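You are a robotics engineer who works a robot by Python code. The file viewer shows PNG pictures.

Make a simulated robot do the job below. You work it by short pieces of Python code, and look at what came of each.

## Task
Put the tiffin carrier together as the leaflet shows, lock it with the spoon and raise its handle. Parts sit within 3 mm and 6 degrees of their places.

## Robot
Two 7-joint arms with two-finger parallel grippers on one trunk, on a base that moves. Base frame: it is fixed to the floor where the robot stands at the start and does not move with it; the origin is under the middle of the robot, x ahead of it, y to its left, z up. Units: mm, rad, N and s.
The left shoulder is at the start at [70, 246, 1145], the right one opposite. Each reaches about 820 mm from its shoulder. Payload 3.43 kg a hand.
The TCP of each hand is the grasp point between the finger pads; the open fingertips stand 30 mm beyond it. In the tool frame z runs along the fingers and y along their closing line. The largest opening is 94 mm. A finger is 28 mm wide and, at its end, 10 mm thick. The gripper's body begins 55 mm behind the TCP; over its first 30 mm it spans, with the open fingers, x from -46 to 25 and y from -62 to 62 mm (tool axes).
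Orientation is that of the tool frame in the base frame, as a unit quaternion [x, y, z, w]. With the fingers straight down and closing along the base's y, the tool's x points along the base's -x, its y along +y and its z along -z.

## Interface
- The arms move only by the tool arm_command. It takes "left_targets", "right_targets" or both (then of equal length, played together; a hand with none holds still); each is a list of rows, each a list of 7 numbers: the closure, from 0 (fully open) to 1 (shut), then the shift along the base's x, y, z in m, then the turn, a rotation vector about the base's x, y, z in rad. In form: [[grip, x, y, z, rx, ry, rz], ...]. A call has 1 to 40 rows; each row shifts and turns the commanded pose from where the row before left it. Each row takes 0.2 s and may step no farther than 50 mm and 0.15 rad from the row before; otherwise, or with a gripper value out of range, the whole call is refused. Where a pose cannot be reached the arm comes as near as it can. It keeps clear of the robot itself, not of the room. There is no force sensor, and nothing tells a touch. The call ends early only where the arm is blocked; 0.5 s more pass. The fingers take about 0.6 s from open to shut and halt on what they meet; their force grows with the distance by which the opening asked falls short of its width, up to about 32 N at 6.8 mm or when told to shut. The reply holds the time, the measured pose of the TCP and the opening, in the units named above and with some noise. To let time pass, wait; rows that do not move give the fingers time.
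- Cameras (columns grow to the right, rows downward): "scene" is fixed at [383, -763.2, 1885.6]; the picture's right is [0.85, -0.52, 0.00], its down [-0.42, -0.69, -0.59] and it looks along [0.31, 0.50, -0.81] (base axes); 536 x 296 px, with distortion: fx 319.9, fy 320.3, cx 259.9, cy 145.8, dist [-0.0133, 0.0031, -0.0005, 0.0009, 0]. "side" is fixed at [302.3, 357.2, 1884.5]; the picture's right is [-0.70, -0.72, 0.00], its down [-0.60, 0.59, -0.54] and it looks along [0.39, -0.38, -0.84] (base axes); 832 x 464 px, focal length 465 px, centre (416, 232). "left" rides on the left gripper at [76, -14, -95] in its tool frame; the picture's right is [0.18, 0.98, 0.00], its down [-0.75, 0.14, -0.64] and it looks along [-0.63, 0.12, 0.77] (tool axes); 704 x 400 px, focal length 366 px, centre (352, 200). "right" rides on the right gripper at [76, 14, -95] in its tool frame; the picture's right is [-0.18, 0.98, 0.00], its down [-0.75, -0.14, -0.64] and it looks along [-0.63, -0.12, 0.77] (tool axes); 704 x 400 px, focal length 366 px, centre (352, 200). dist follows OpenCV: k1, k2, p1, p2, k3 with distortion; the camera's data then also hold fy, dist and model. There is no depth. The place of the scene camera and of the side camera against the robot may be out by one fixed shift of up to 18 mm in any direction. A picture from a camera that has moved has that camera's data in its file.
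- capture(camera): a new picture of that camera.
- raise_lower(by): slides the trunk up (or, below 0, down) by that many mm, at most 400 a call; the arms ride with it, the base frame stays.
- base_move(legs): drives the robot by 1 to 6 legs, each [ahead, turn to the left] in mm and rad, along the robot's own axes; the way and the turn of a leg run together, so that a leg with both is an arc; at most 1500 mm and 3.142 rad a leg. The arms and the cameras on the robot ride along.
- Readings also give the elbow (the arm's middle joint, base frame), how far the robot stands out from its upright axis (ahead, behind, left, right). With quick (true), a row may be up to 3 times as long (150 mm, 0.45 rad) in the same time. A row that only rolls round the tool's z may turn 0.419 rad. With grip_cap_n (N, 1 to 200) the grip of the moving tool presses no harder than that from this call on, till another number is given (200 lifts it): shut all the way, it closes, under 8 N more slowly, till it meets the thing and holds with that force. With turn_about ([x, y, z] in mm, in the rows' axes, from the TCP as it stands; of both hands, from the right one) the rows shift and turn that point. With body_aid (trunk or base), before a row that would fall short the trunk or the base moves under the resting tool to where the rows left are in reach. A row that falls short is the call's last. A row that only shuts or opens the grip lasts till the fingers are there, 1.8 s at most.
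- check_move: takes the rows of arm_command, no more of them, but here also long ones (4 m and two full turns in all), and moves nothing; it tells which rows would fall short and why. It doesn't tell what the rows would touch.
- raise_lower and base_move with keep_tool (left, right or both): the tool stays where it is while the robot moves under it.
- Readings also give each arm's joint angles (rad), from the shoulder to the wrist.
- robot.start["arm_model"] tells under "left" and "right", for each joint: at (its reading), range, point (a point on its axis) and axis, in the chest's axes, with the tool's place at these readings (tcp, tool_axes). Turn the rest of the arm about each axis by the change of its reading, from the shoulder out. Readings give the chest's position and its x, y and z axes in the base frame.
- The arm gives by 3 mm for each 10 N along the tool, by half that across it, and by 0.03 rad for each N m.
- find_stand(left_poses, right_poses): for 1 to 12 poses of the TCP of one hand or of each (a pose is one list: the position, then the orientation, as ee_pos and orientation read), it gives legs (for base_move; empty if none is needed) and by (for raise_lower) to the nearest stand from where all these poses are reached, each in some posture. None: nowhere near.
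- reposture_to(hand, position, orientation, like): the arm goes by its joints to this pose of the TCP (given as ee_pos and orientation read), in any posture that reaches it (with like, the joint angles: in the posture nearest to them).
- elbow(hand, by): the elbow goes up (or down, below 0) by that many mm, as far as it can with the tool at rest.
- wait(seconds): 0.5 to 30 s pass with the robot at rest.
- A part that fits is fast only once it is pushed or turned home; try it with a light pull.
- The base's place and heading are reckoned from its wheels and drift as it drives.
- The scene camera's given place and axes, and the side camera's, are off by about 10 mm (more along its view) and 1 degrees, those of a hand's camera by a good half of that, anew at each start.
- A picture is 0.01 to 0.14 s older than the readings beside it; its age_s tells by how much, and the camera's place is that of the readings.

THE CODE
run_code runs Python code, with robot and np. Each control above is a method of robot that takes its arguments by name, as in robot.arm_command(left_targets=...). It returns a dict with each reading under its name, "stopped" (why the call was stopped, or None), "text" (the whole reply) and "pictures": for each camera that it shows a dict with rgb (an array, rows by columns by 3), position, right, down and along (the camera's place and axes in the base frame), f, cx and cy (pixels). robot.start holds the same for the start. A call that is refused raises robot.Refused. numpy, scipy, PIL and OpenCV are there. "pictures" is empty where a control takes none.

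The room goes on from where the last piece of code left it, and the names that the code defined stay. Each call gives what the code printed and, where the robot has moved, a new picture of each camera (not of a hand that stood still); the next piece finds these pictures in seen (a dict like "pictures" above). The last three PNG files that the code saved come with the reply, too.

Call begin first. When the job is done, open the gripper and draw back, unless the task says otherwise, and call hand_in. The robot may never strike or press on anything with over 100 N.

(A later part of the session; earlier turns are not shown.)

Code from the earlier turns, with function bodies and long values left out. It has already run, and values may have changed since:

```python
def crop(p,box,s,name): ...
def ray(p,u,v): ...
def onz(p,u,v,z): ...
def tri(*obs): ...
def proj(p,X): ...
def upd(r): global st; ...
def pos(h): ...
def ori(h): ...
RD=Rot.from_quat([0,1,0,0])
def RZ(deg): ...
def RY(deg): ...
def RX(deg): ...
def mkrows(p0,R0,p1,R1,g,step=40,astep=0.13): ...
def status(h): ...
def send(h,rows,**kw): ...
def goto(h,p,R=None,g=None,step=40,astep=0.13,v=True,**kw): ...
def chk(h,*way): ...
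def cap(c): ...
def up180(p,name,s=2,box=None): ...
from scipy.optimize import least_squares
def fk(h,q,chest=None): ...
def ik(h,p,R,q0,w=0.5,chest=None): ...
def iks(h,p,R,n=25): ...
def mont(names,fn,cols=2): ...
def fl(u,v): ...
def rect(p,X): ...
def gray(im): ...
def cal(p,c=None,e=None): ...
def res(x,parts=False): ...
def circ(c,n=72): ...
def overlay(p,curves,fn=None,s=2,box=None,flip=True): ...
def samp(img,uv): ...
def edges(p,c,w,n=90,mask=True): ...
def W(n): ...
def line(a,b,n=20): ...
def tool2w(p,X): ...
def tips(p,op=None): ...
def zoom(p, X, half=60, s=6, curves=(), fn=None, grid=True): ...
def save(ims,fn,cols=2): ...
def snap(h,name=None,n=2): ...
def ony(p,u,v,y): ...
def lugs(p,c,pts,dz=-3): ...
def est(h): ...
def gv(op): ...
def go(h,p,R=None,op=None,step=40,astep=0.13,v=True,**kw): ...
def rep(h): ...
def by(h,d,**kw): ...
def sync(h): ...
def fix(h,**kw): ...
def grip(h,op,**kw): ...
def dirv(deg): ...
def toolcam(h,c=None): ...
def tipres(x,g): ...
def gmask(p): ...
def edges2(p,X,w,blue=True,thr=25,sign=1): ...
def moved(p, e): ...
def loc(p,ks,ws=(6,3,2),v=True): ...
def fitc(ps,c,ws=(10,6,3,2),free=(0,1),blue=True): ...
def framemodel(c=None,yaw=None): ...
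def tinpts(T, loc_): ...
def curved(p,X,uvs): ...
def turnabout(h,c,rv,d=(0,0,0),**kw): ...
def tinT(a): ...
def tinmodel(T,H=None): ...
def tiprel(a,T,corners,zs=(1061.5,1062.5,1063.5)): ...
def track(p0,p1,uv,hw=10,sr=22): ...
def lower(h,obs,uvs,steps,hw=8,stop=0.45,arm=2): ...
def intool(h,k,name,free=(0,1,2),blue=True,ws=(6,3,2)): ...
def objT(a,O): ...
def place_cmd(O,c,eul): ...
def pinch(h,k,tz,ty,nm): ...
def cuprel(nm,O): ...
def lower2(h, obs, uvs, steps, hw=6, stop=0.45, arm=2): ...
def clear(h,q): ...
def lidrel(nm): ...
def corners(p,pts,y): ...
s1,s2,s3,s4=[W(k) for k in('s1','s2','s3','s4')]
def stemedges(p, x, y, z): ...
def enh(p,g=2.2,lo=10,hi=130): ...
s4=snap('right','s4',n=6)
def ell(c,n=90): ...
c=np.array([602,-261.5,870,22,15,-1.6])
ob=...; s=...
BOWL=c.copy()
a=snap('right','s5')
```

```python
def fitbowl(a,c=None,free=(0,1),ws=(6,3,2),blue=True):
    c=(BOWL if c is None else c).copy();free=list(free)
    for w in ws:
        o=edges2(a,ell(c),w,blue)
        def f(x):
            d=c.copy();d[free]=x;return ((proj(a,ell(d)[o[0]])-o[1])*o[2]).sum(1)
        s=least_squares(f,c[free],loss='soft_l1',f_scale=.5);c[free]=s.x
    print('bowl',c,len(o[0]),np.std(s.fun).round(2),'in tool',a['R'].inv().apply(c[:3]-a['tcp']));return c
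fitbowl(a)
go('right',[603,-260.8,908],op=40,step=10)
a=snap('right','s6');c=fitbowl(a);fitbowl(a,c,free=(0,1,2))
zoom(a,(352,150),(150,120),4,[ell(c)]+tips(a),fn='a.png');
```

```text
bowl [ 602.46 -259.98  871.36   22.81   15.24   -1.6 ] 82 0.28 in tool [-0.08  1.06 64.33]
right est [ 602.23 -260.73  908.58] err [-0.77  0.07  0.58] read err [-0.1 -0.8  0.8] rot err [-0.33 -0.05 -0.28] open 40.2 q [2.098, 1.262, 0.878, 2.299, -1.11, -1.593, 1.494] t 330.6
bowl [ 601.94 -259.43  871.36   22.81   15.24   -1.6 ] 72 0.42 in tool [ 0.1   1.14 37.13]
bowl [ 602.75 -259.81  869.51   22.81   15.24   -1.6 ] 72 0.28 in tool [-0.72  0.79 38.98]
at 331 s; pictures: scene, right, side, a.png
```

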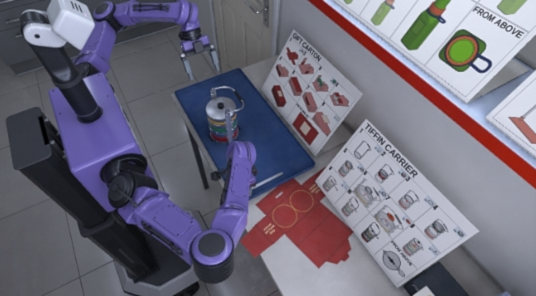

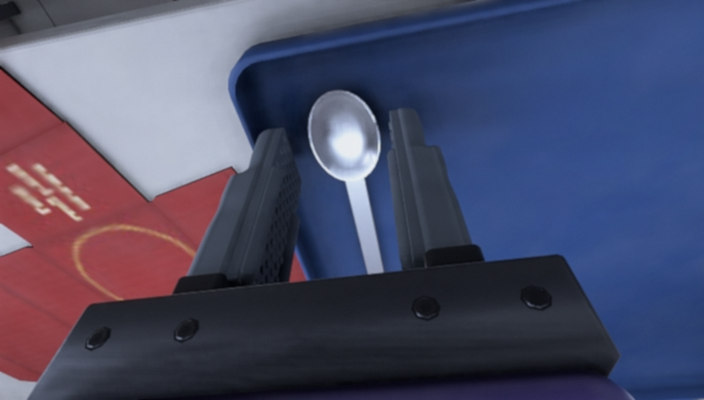

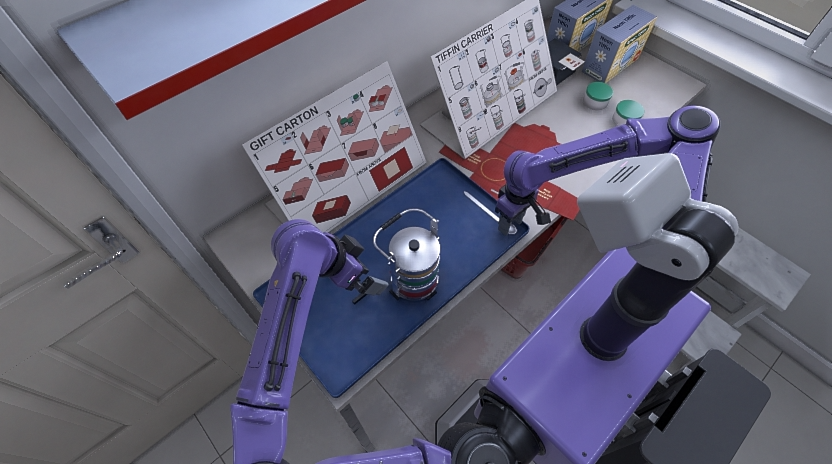

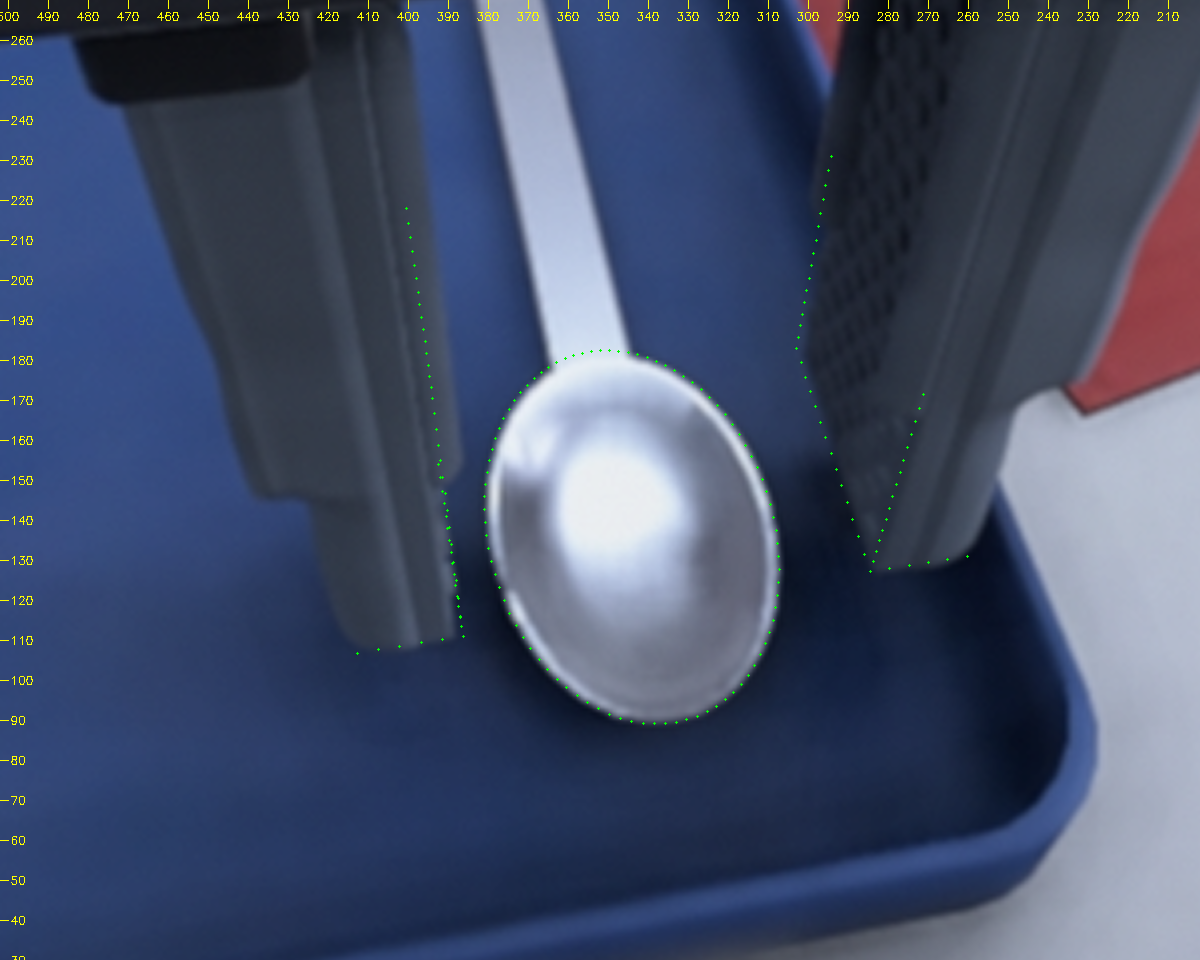

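```python
go('right',[603,-260.1,899],step=5)
a=snap('right','s7');c=fitbowl(a)
go('right',[603,-260.1,894.5],step=3)
a=snap('right','s8');c=fitbowl(a);fitbowl(a,c,free=(0,1,2))
zoom(a,(352,150),(150,120),4,[ell(c)]+tips(a),fn='a.png');
```

```text
right est [ 601.56 -261.66  899.36] err [-1.44 -1.56  0.36] read err [-1.7 -1.8  1.5] rot err [-0.39 -0.07 -0.14] open 40.2 q [2.079, 1.257, 0.867, 2.297, -1.143, -1.566, 1.491] t 331.5
bowl [ 602.12 -261.12  871.36   22.81   15.24   -1.6 ] 73 0.53 in tool [-0.37  0.64 27.51]
right est [ 601.96 -259.79  896.05] err [-1.04  0.31  1.55] read err [-0.3  0.1  2.3] rot err [-0.31 -0.11 -0.17] open 40.2 q [2.068, 1.248, 0.864, 2.293, -1.157, -1.552, 1.489] t 332.2
bowl [ 601.95 -260.17  871.36   22.81   15.24   -1.6 ] 69 0.46 in tool [-0.27 -0.35 24.37]
bowl [ 602.99 -260.47  869.28   22.81   15.24   -1.6 ] 70 0.27 in tool [-1.32 -0.6  26.45]
at 332 s; pictures: scene, right, side, a.png
```

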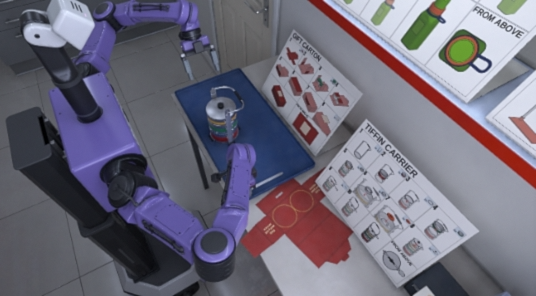

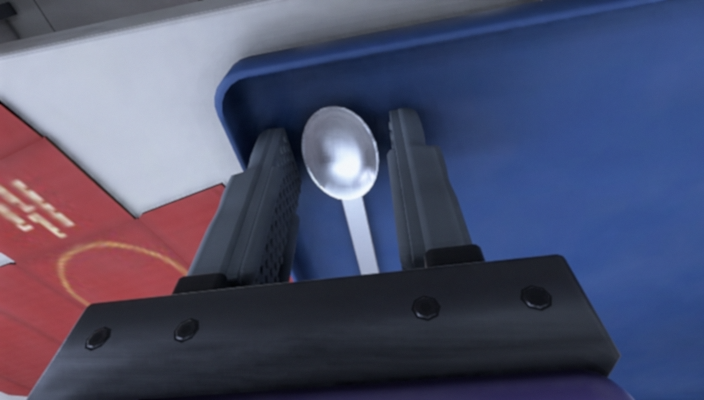

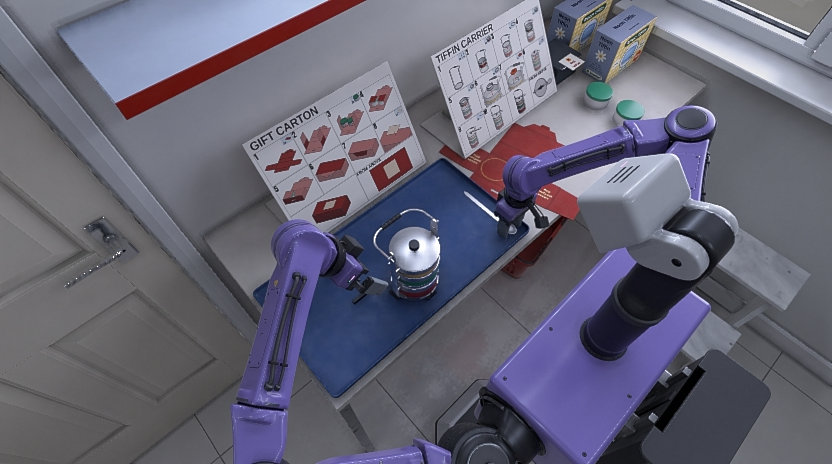

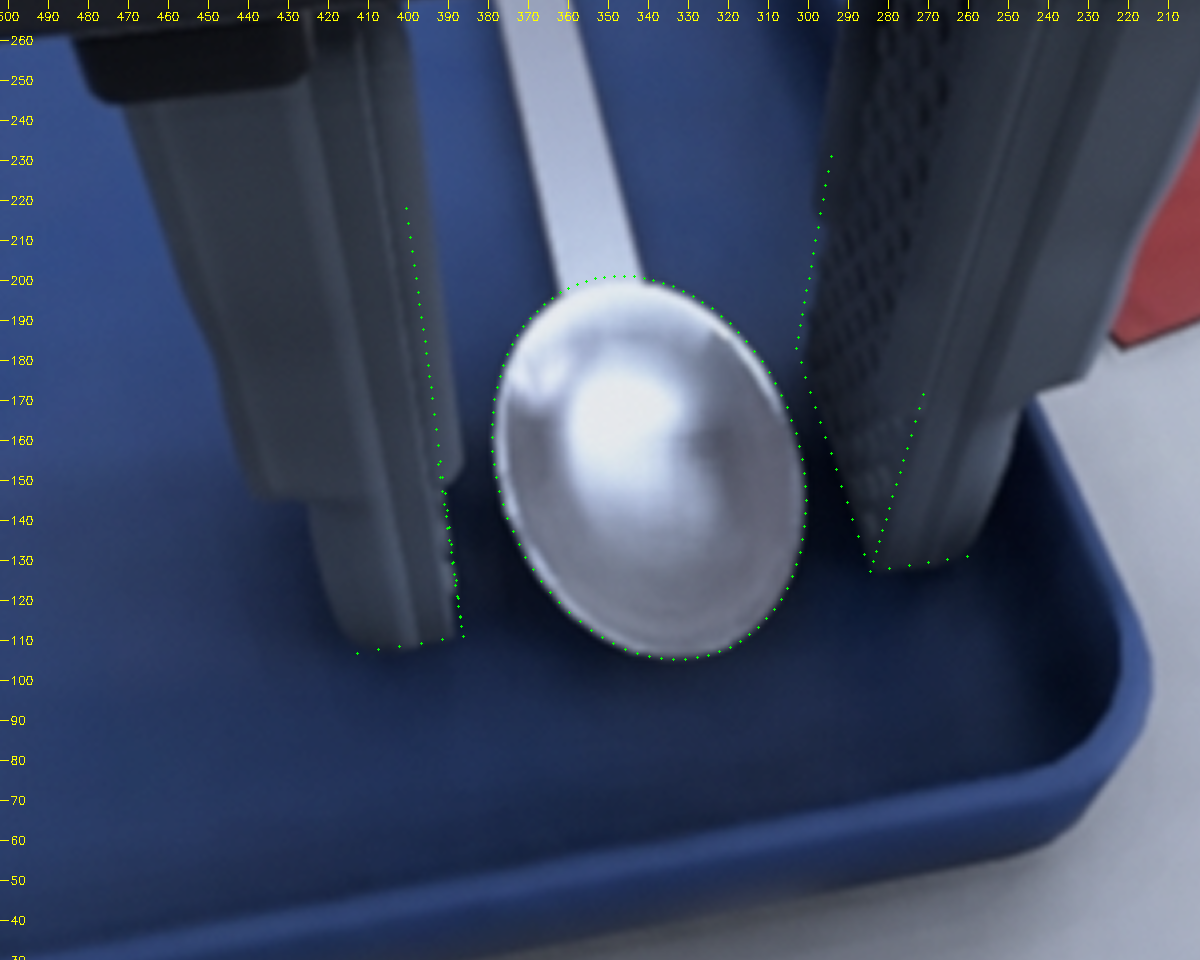

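```python
for k in range(2):
    by('right',[0,0,-1]);a=snap('right');c=fitbowl(a);fitbowl(a,c,free=(0,1,2))
    print(track(W('s8'),a,(333,105),8),track(W('s8'),a,(228,80),10))
```

```text
right est [ 601.82 -259.83  895.93] err [-1.18  0.27  2.43] read err [-0.5  0.   3.3] rot err [-0.2  -0.14 -0.17] open 40.5 q [2.068, 1.25, 0.864, 2.292, -1.157, -1.548, 1.485] t 332.7
bowl [ 601.92 -260.14  871.36   22.81   15.24   -1.6 ] 69 0.45 in tool [-0.34 -0.33 24.2 ]
bowl [ 602.95 -260.42  869.3    22.81   15.24   -1.6 ] 70 0.24 in tool [-1.38 -0.57 26.26]
[0.15 0.32] [-0.36  0.53]
right est [ 602.07 -260.94  896.26] err [-0.93 -0.84  3.76] read err [-0.5  0.   4.1] rot err [-0.18 -0.11 -0.17] open 40.4 q [2.066, 1.251, 0.862, 2.29, -1.159, -1.546, 1.482] t 333.3
bowl [ 602.49 -261.85  871.36   22.81   15.24   -1.6 ] 69 0.35 in tool [-0.59 -0.47 24.76]
bowl [ 603.23 -262.08  869.94   22.81   15.24   -1.6 ] 70 0.26 in tool [-1.34 -0.66 26.18]
[0.1  0.35] [0.25 0.36]
at 333 s; pictures: scene, side
```

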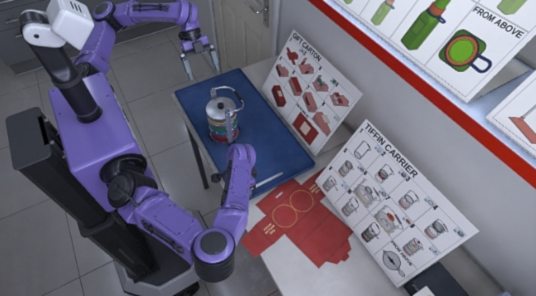

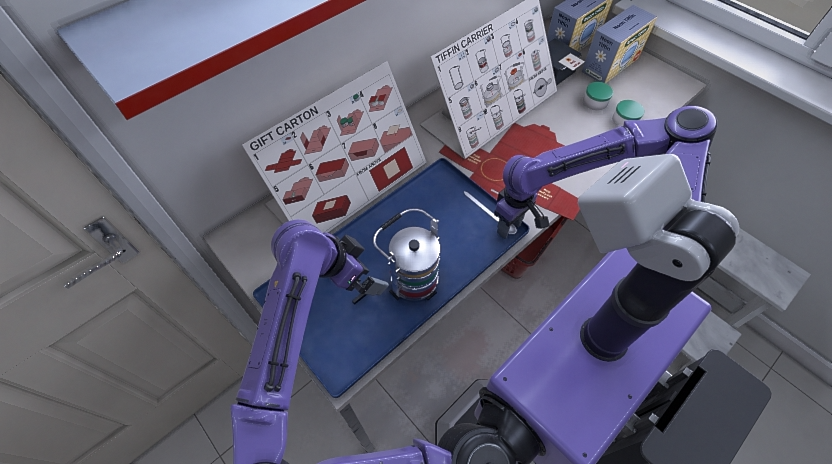

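```python
go('right',[603,-260.3,896.2],step=3)
a=snap('right','s9');c=fitbowl(a);print(track(W('s8'),a,(333,105),8))
grip('right',0,grip_cap_n=30)
a=snap('right','s10');c=fitbowl(a,c)
zoom(a,(352,170),(150,120),4,[ell(c)],fn='a.png');
```

```text
right est [ 603.52 -260.02  896.01] err [ 0.52  0.28 -0.19] read err [0.2 0.7 0. ] rot err [-0.21  0.01 -0.15] open 40.5 q [2.07, 1.246, 0.864, 2.288, -1.154, -1.546, 1.484] t 334.0
bowl [ 603.25 -261.09  871.36   22.81   15.24   -1.6 ] 68 0.39 in tool [ 0.37 -0.82 24.58]
[-1.6 -2. ]
right opening 27.5
bowl [ 603.78 -260.05  871.36   22.81   15.24   -1.6 ] 29 0.52 in tool [ 0.24  0.34 24.62]
at 335 s; pictures: scene, right, side, a.png
```

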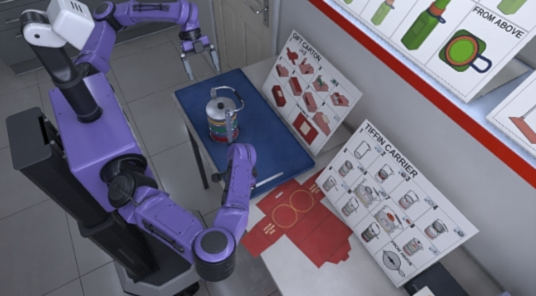

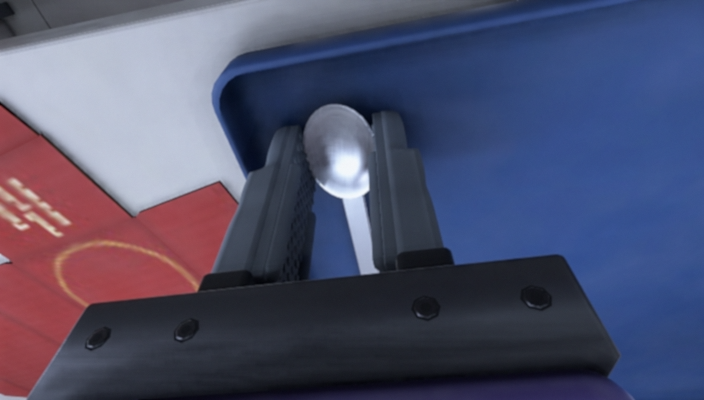

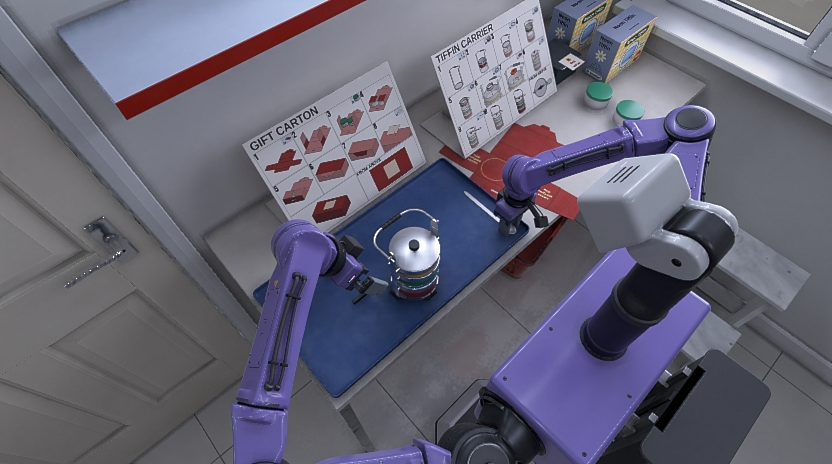

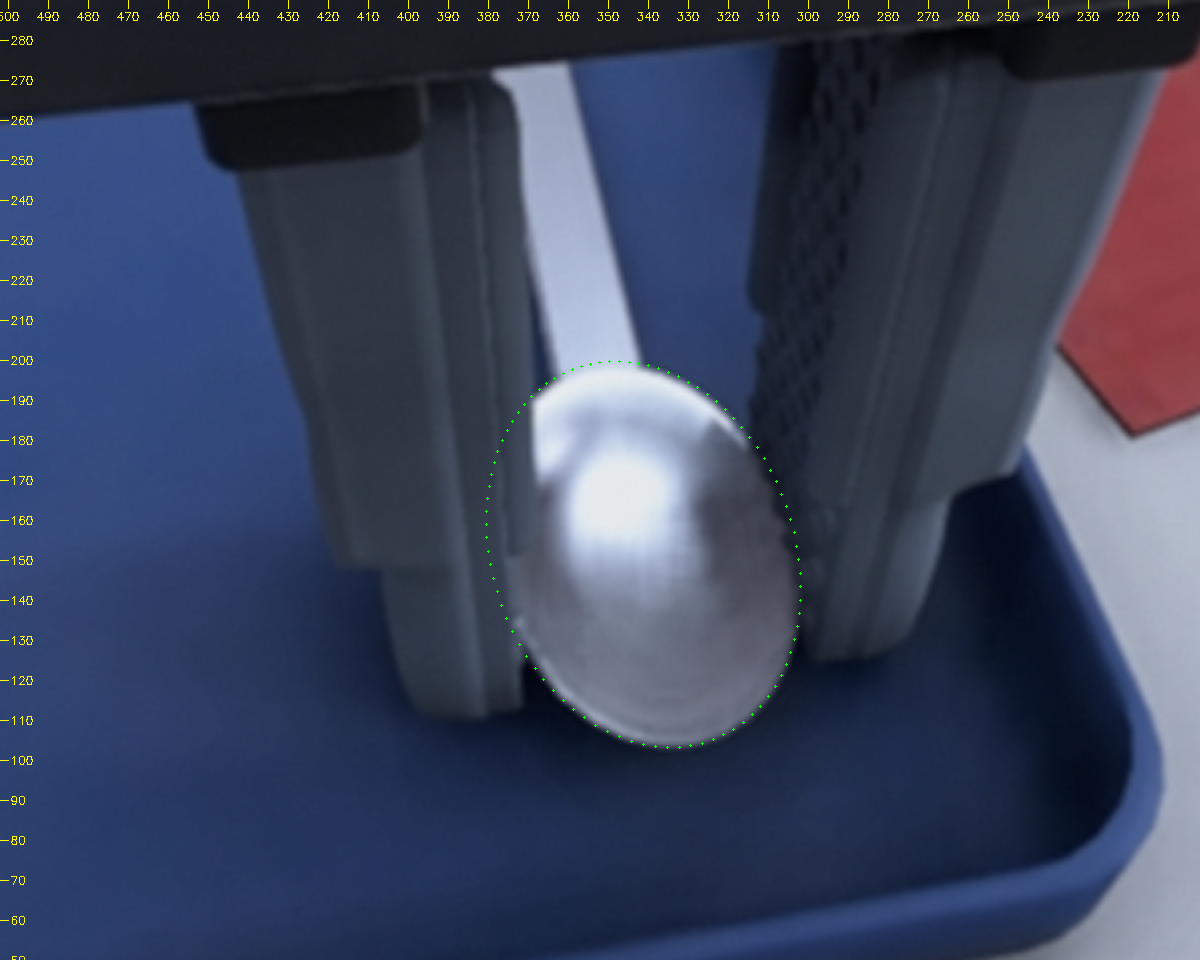

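```python
def stemrel(a,ref='s10'):
    p=W(ref);o=[]
    for v in (210,240,266):
        r=[]
        for q in (p,a):
            g=q['rgb'][v-2:v+3,330:372,0].astype(float).mean(0);d=np.diff(g);j=d.argmax();r.append(330+j+.5+ (d[j+1]-d[j-1])/(2*(2*d[j]-d[j+1]-d[j-1])))
        o.append(round(r[1]-r[0],2))
    print('stem edge shift',o,'neck',track(p,a,(345,199),6),'rear',track(p,a,(333,104),6))
by('right',[0,0,4],step=2);stemrel(snap('right'))
by('right',[0,0,8],step=3);stemrel(snap('right'))
upd(robot.wait(seconds=2));a=snap('right','s11');stemrel(a)
zoom(a,(352,170),(150,120),4,fn='a.png');
```

```text
right est [ 603.04 -259.67  900.02] err [ 0.04  0.63 -0.18] read err [0.1 0.2 1.4] rot err [-0.16  0.06 -0.2 ] open 27.5 q [2.082, 1.248, 0.866, 2.29, -1.138, -1.557, 1.485] t 335.9
stem edge shift [np.float64(-0.07), np.float64(-0.09), np.float64(-0.08)] neck [-0.14  0.09] rear [ 0.06 -0.02]
right est [ 602.16 -258.64  909.23] err [-0.84  1.66  1.03] read err [0.7 0.2 0.1] rot err [-0.17 -0.04 -0.1 ] open 27.5 q [2.105, 1.251, 0.869, 2.295, -1.11, -1.581, 1.491] t 337.0
stem edge shift [np.float64(-0.12), np.float64(-0.1), np.float64(-0.09)] neck [-0.11  0.05] rear [ 0.04 -0.04]
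stem edge shift [np.float64(-0.11), np.float64(-0.08), np.float64(-0.04)] neck [-0.07  0.03] rear [ 0.12 -0.02]
at 339 s; pictures: scene, right, side, a.png
```

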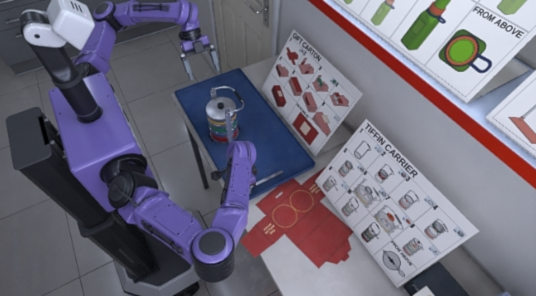

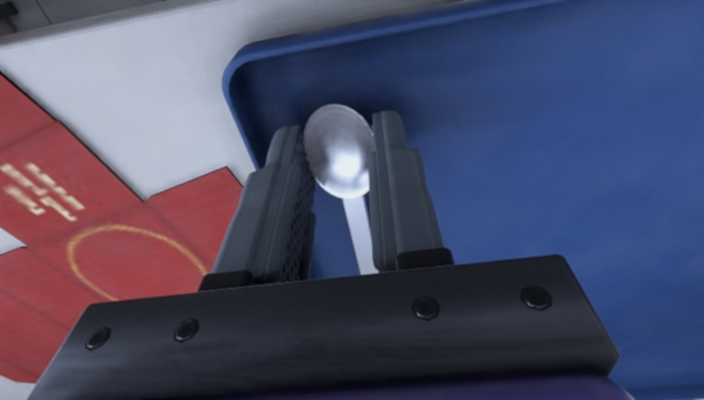

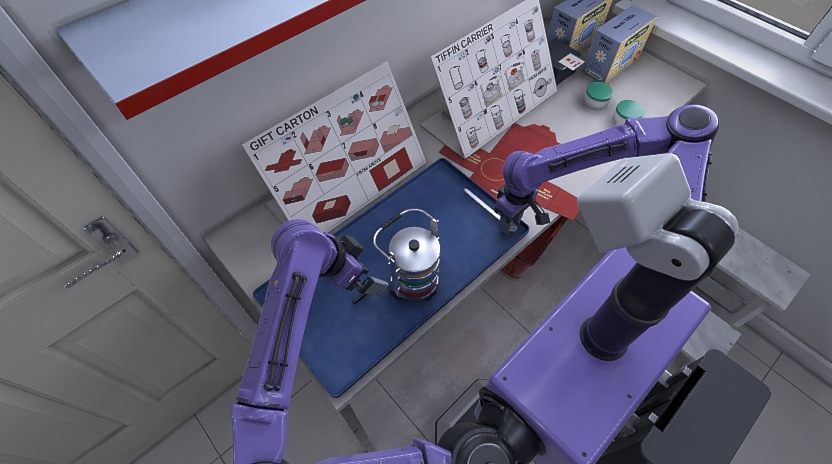

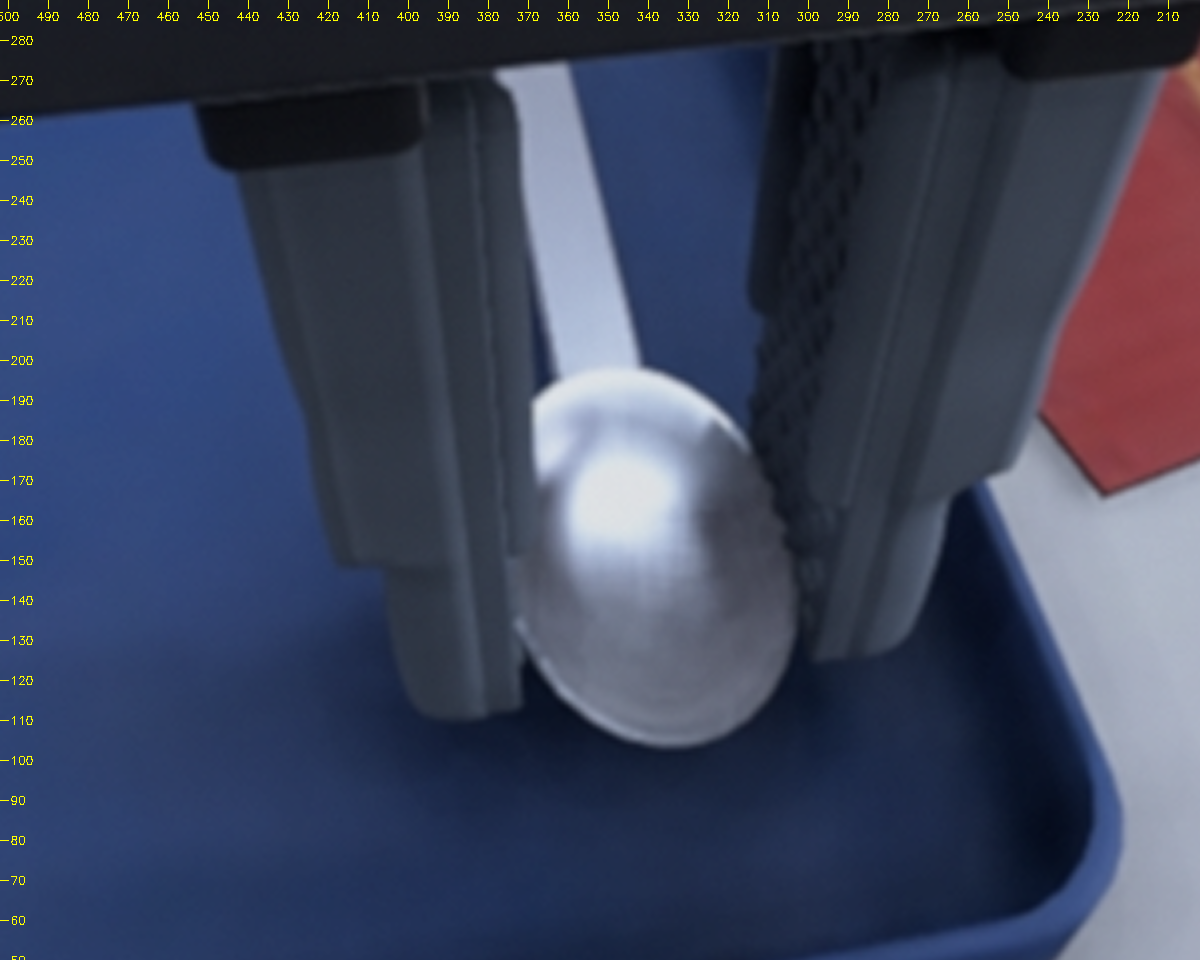

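```python
go('right',[610,-258,960],step=15)
go('right',[645,-245,1063],RZ(20)*RD,step=25,astep=.08)
go('right',[659.2,-238,1063.3],RZ(88.55)*RD,step=25,astep=.08)
stemrel(snap('right'))
RL=RZ(-25)*RY(-22)*RD
chk('left',([660,150,1135],RZ(-80)*RY(-22)*RD),([590,0,1135],RL),([590,0,1088],RL))
b=snap('left','t0');zoom(b,(330,230),(90,70),6,fn='a.png');
```

```text
right est [ 609.42 -258.27  960.62] err [-0.58 -0.27  0.62] read err [-0.1 -0.4  1.2] rot err [-0.15 -0.01 -0.17] open 27.5 q [2.236, 1.243, 0.902, 2.281, -0.918, -1.707, 1.515] t 340.5
right est [ 644.63 -244.41 1062.38] err [-0.37  0.59 -0.62] read err [ 0.4  0.  -0.1] rot err [-0.09  0.01 -0.05] open 27.5 q [2.314, 1.098, 1.091, 2.079, -0.569, -1.941, 1.189] t 342.1
right est [ 658.3  -236.88 1063.39] err [-0.9   1.12  0.09] read err [-0.3  1.5  1.5] rot err [-0.13  0.04 -0.14] open 27.5 q [2.091, 1.079, 1.319, 2.028, -0.583, -2.035, 0.07] t 345.7
stem edge shift [np.float64(-0.21), np.float64(0.01), np.float64(0.26)] neck [-0.87 -0.78] rear [-0.88  0.32]
every row is in reach
at 346 s; pictures: scene, right, side, a.png
```

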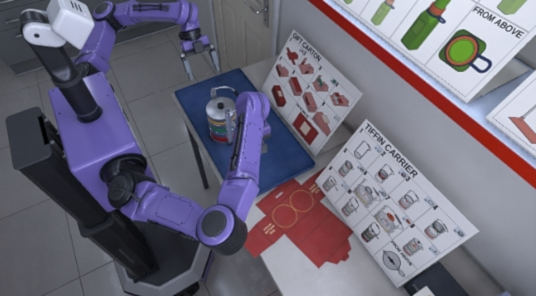

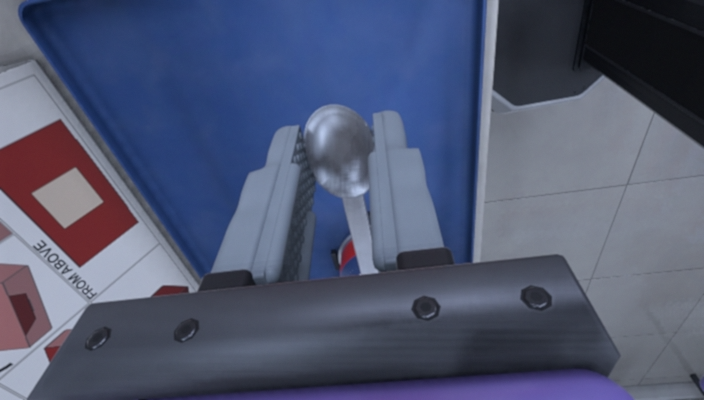

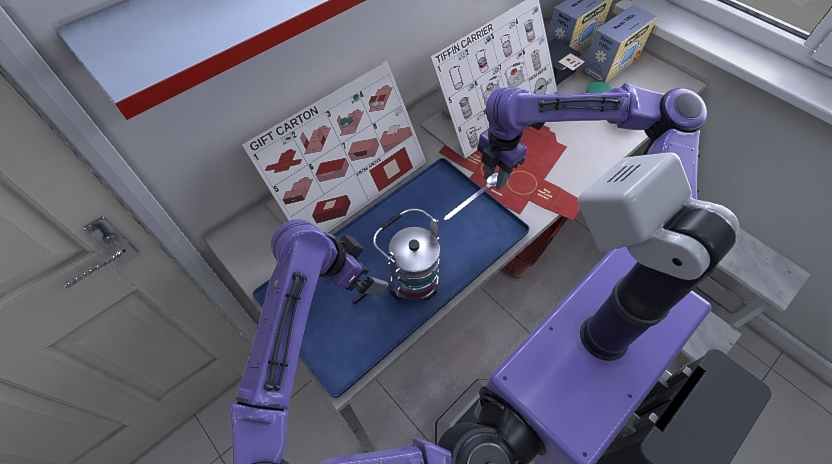

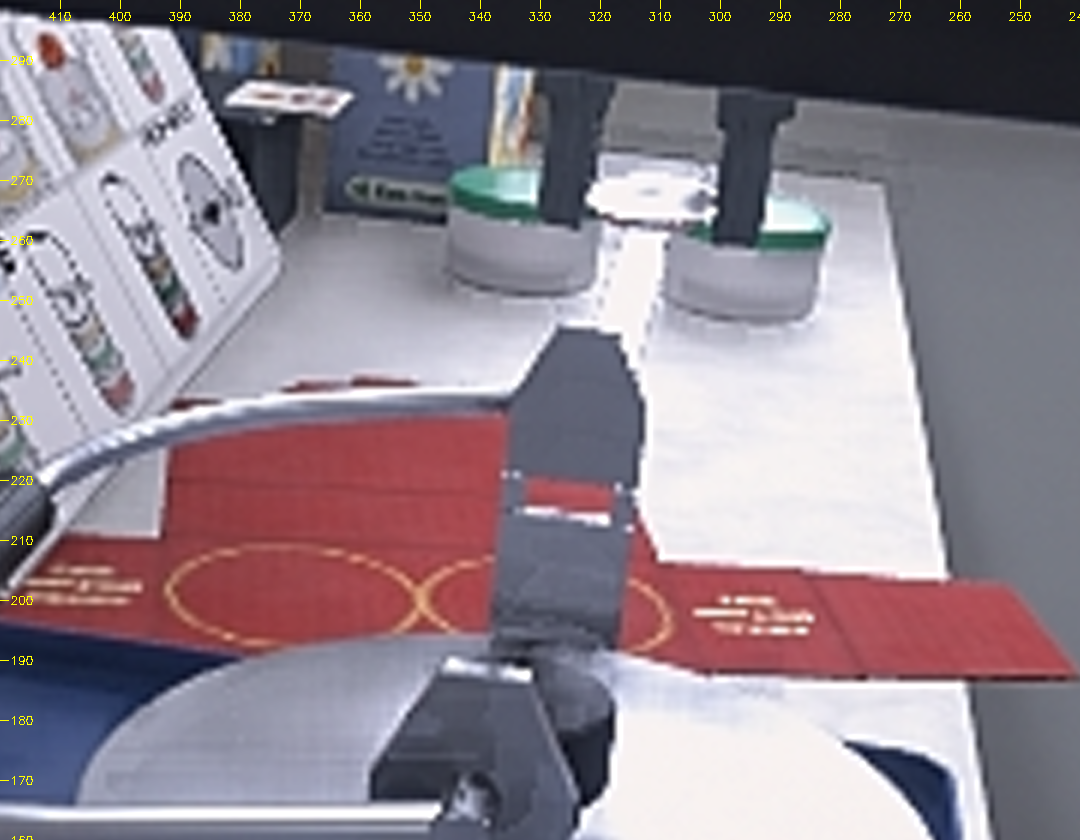

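```python
go('left',[660,150,1135],RZ(-80)*RY(-22)*RD)
go('left',[585,0,1135],RZ(-28)*RY(-22)*RD)
go('left',[585,-5,1088],RZ(-28)*RY(-22)*RD,step=20)
b=snap('left','t1',n=3)
a=snap('right','t1r')
def spoonm(a,dz=0):
    P=[[-22,5,27.5],[-153,5,27.5],[-161,2,28],[-161,-2,28],[-153,-5,27.5],[-22,-5,27.5]]
    return [tool2w(a,line(P[i],P[i+1],max(3,int(np.linalg.norm(np.subtract(P[i],P[i+1]))/3)))+[0,.3,dz]) for i in range(5)]
def slotm():
    o=[]
    for x,y in ((664.05,-42.7),(664.0,-45.3),(667,73.1),(667.05,75.7)):
        P=[[x-6.5,y,1031.7],[x+6.5,y,1031.7],[x+6.5,y,1037.6],[x-6.5,y,1037.6],[x-6.5,y,1031.7]]
        o+=[line(P[i],P[i+1],5) for i in range(4)]
    return o
zoom(b,[664,-60,1036],(80,50),8,fn='a.png');zoom(b,[664,-60,1036],(80,50),8,spoonm(a)+slotm(),fn='b.png');
```

```text
left est [ 661.16  151.08 1134.31] err [ 1.16  1.08 -0.69] read err [ 0.8  1.2 -0.2] rot err [-0.29  0.32 -0.08] open 94.0 q [2.059, 1.012, 1.518, 1.967, -0.496, -1.738, 0.136] t 346.8
left est [ 585.82    0.09 1135.98] err [0.82 0.09 0.98] read err [ 0.6 -0.3  1.6] rot err [-0.05  0.21 -0.05] open 94.0 q [2.438, 0.511, 1.37, 2.124, -0.717, -1.445, 1.48] t 349.5
left est [ 584.59   -4.78 1089.19] err [-0.41  0.22  1.19] read err [-0.8 -0.5  2.3] rot err [-0.03  0.16 -0.12] open 94.0 q [2.379, 0.48, 1.316, 2.192, -0.873, -1.342, 1.536] t 351.0
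at 351 s; pictures: scene, left, side, a.png, b.png
```

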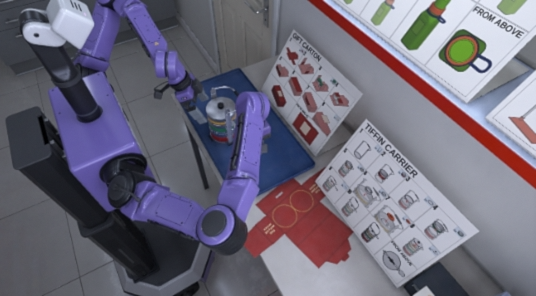

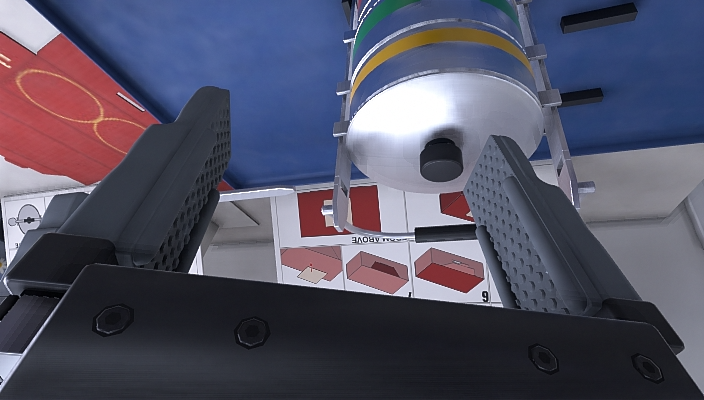

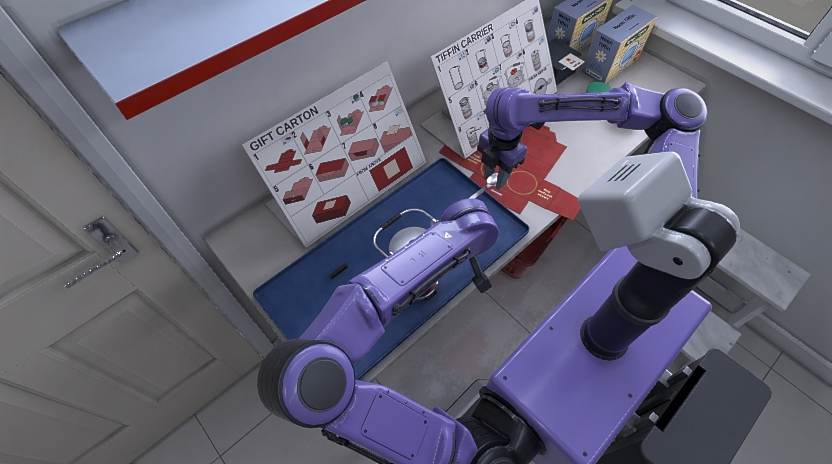

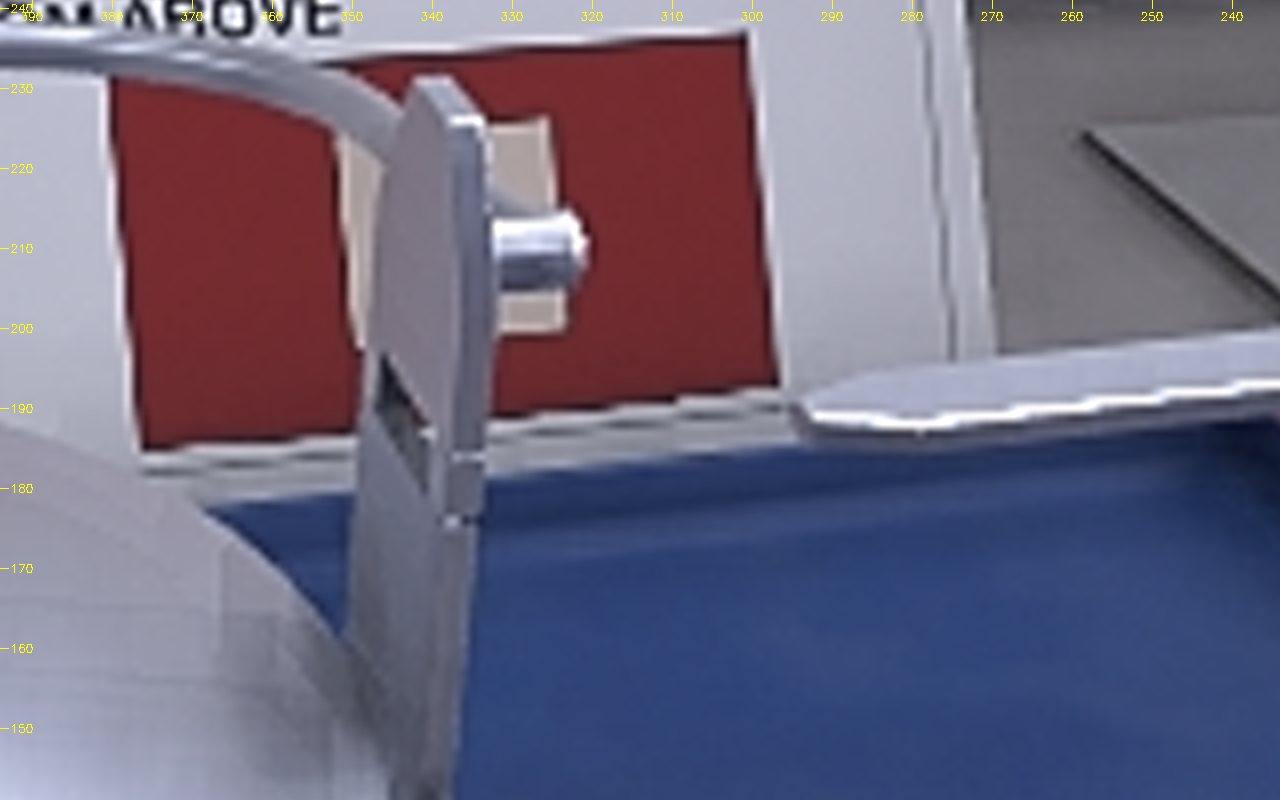

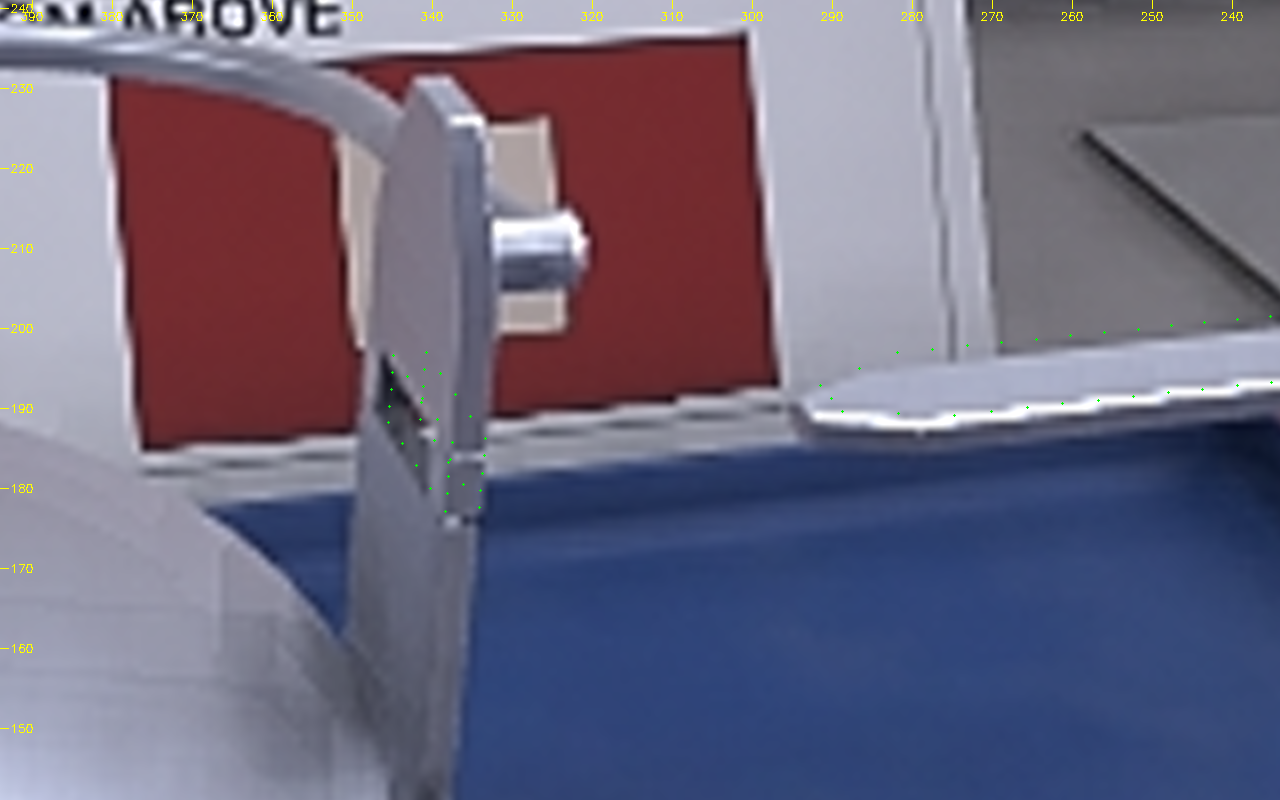

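```python
by('right',[0.5,18,1.0],step=6)
b1=snap('left','t2',n=3);a=snap('right','t2r')
go('left',[590,-5,1125],step=20)
go('left',[665,-40,1125],RZ(-28)*RD,step=30)
b2=snap('left','t3',n=3)
save([zoom(b1,[664,-55,1040],(50,35),12),zoom(b2,[664,-55,1040],(50,35),12)],'a.png',1)
```

```text
right est [ 658.2  -221.69 1064.41] err [-1.5  -1.69  0.11] read err [-1.4 -1.5 -0.5] rot err [-0.13  0.09 -0.2 ] open 27.5 q [2.093, 1.031, 1.318, 2.023, -0.585, -2.007, 0.093] t 352.3
left est [ 589.33   -4.3  1125.8 ] err [-0.67  0.7   0.8 ] read err [-0.6 -0.8  2.3] rot err [-0.05  0.23 -0.06] open 94.0 q [2.417, 0.496, 1.358, 2.124, -0.754, -1.422, 1.487] t 353.3
left est [ 663.47  -40.61 1125.77] err [-1.53 -0.61  0.77] read err [-1.3 -1.   1.5] rot err [-0.29 -0.02 -0.14] open 94.0 q [2.26, 0.154, 1.281, 1.484, -0.312, -1.806, 1.274] t 354.8
at 355 s; pictures: scene, right, left, side, a.png
```

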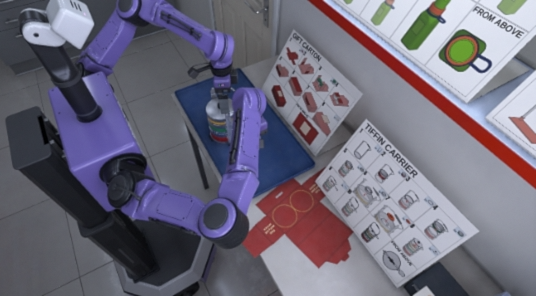

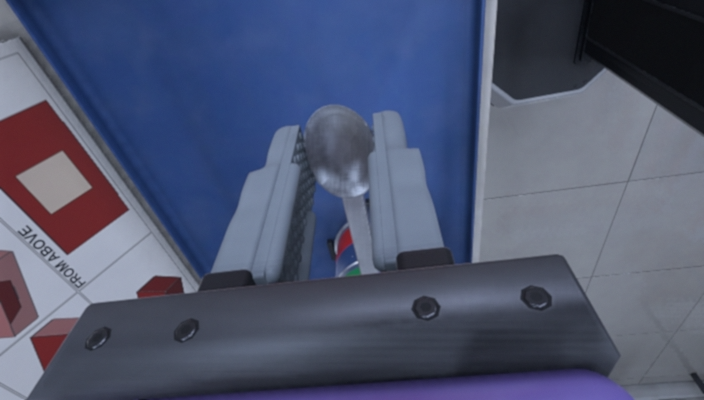

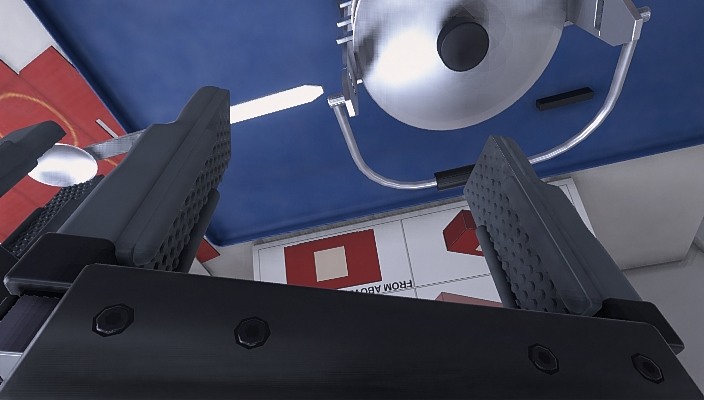

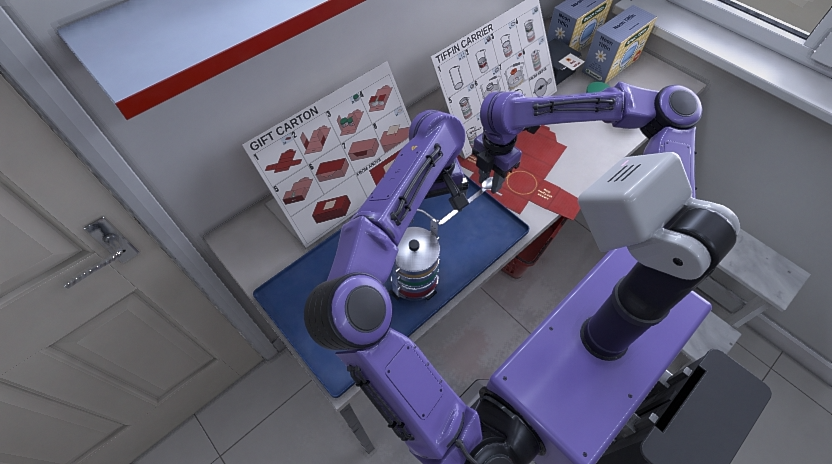

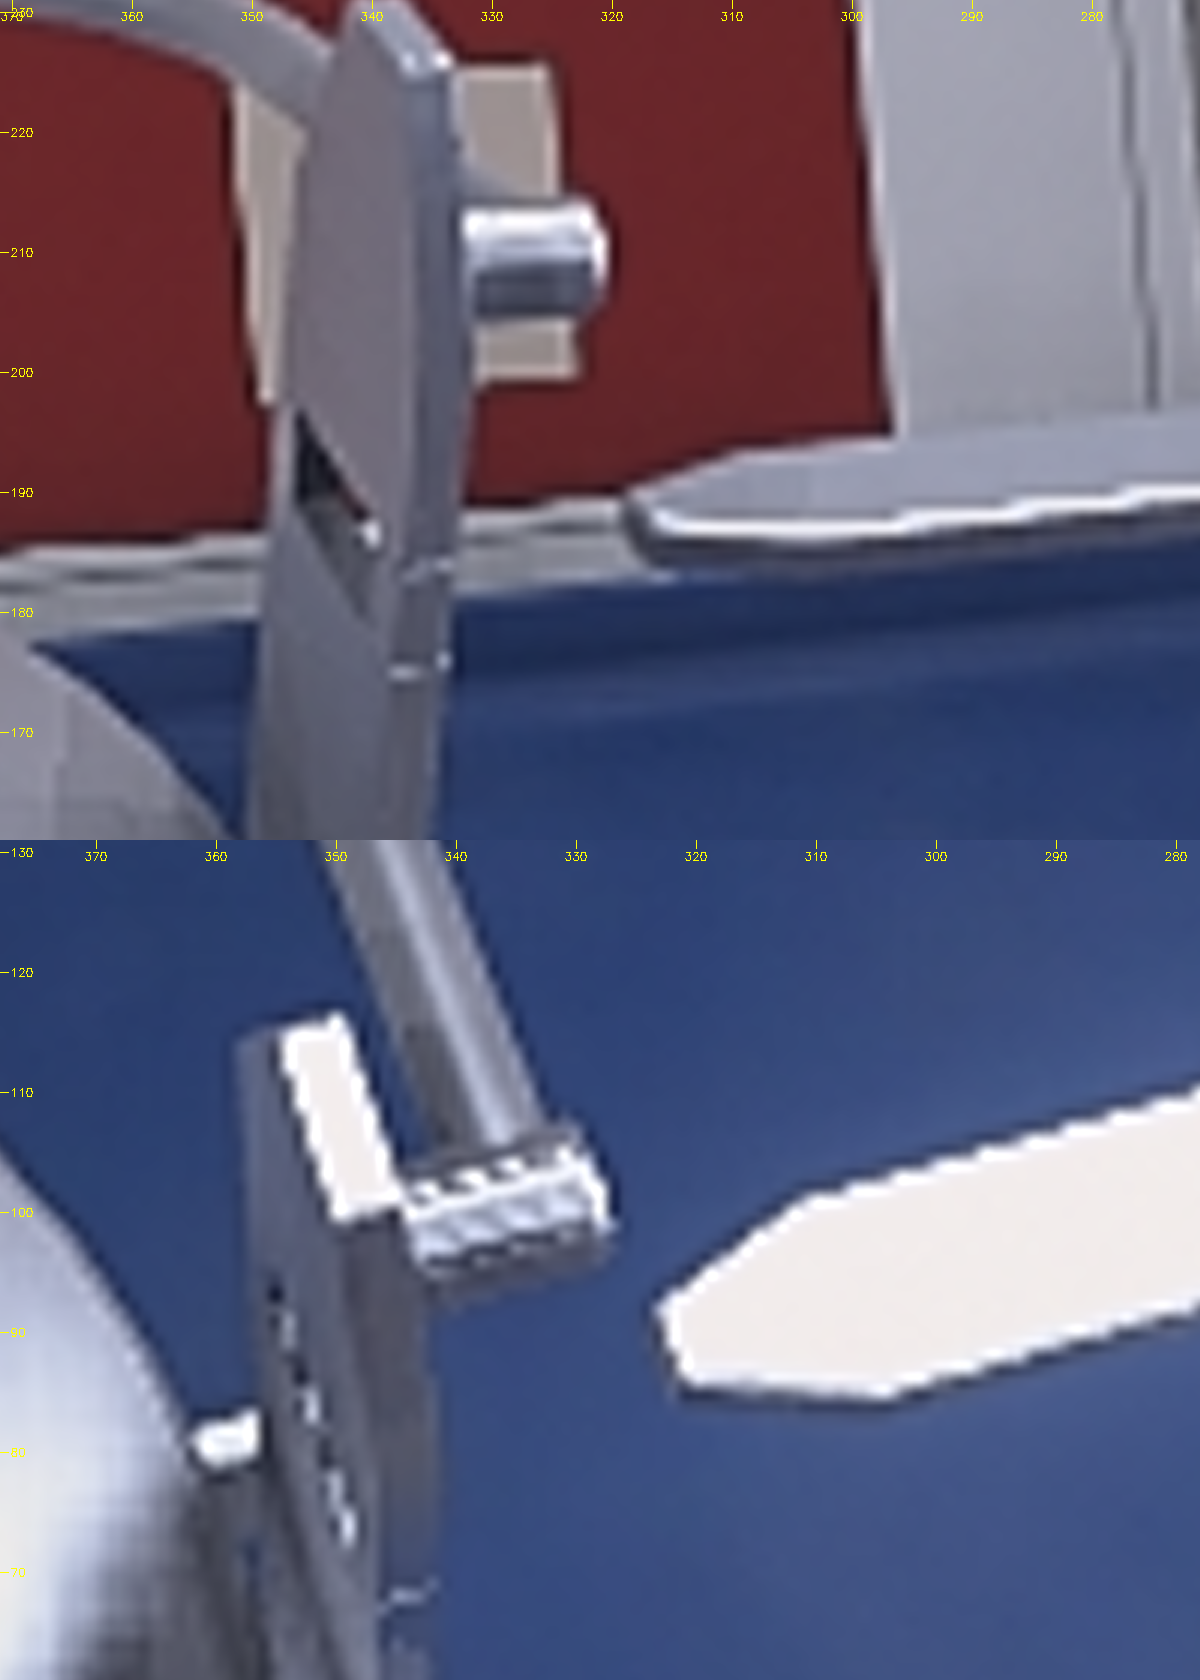

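```python
T=lambda u,v:tri((b1,*u),(b2,*v))
for n,u,v in [('top near',(335.3,226),(347.5,99.8)),('top far',(340.3,231.3),(352.3,115.8)),('slot top edge',(335.3,183.6),(344.2,68.2)),('slot far top',(346.2,197),(355.2,94.5)),
 ('tip far',(318.7,190),(323.3,92.3)),('tip near',(316.3,187.3),(321,85.7)),('sh far',(309.7,193.2),(311,101)),('sh near',(303,186.7),(303.3,84.8))]: print(n,T(u,v))
def onx(p,u,v,x):
    o,d=ray(p,u,v);return o+d*(x-o[0])/d[0]
x0=T((335.3,183.6),(344.2,68.2))[0][0];print('slot bottom',onx(b1,336,175.4,x0),'top',onx(b1,335.3,183.6,x0))
xs=T((303,186.7),(303.3,84.8))[0][0];print('stem side',onx(b1,303,186.7,xs),onx(b1,303,183.3,xs))
print('bowl',onz(b2,62,164.5,1038.5), a['tcp'])
zoom(b2,(75,160),(70,40),8,fn='a.png');
```

```text
top near (array([ 659.2 ,  -42.73, 1062.66]), [0.4, 0.4])
top far (array([ 667.56,  -42.97, 1062.14]), [0.6, 0.6])
slot top edge (array([ 653.68,  -42.78, 1038.59]), [0.4, 0.4])
slot far top (array([ 667.71,  -41.23, 1039.76]), [0.7, 0.7])
tip far (array([ 663.25,  -57.36, 1035.56]), [0.3, 0.3])
tip near (array([ 659.46,  -57.23, 1035.89]), [0.3, 0.3])
sh far (array([ 665.99,  -64.92, 1035.35]), [0.6, 0.6])
sh near (array([ 656.39,  -65.08, 1036.25]), [0.8, 0.8])
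slot bottom [ 653.68  -42.42 1033.15] top [ 653.68  -42.36 1038.7 ]
stem side [ 656.39  -64.19 1036.43] [ 656.39  -64.52 1034.01]
bowl [ 657.21 -217.   1038.5 ] [ 658.16 -221.77 1064.67]
at 355 s; pictures: a.png
```

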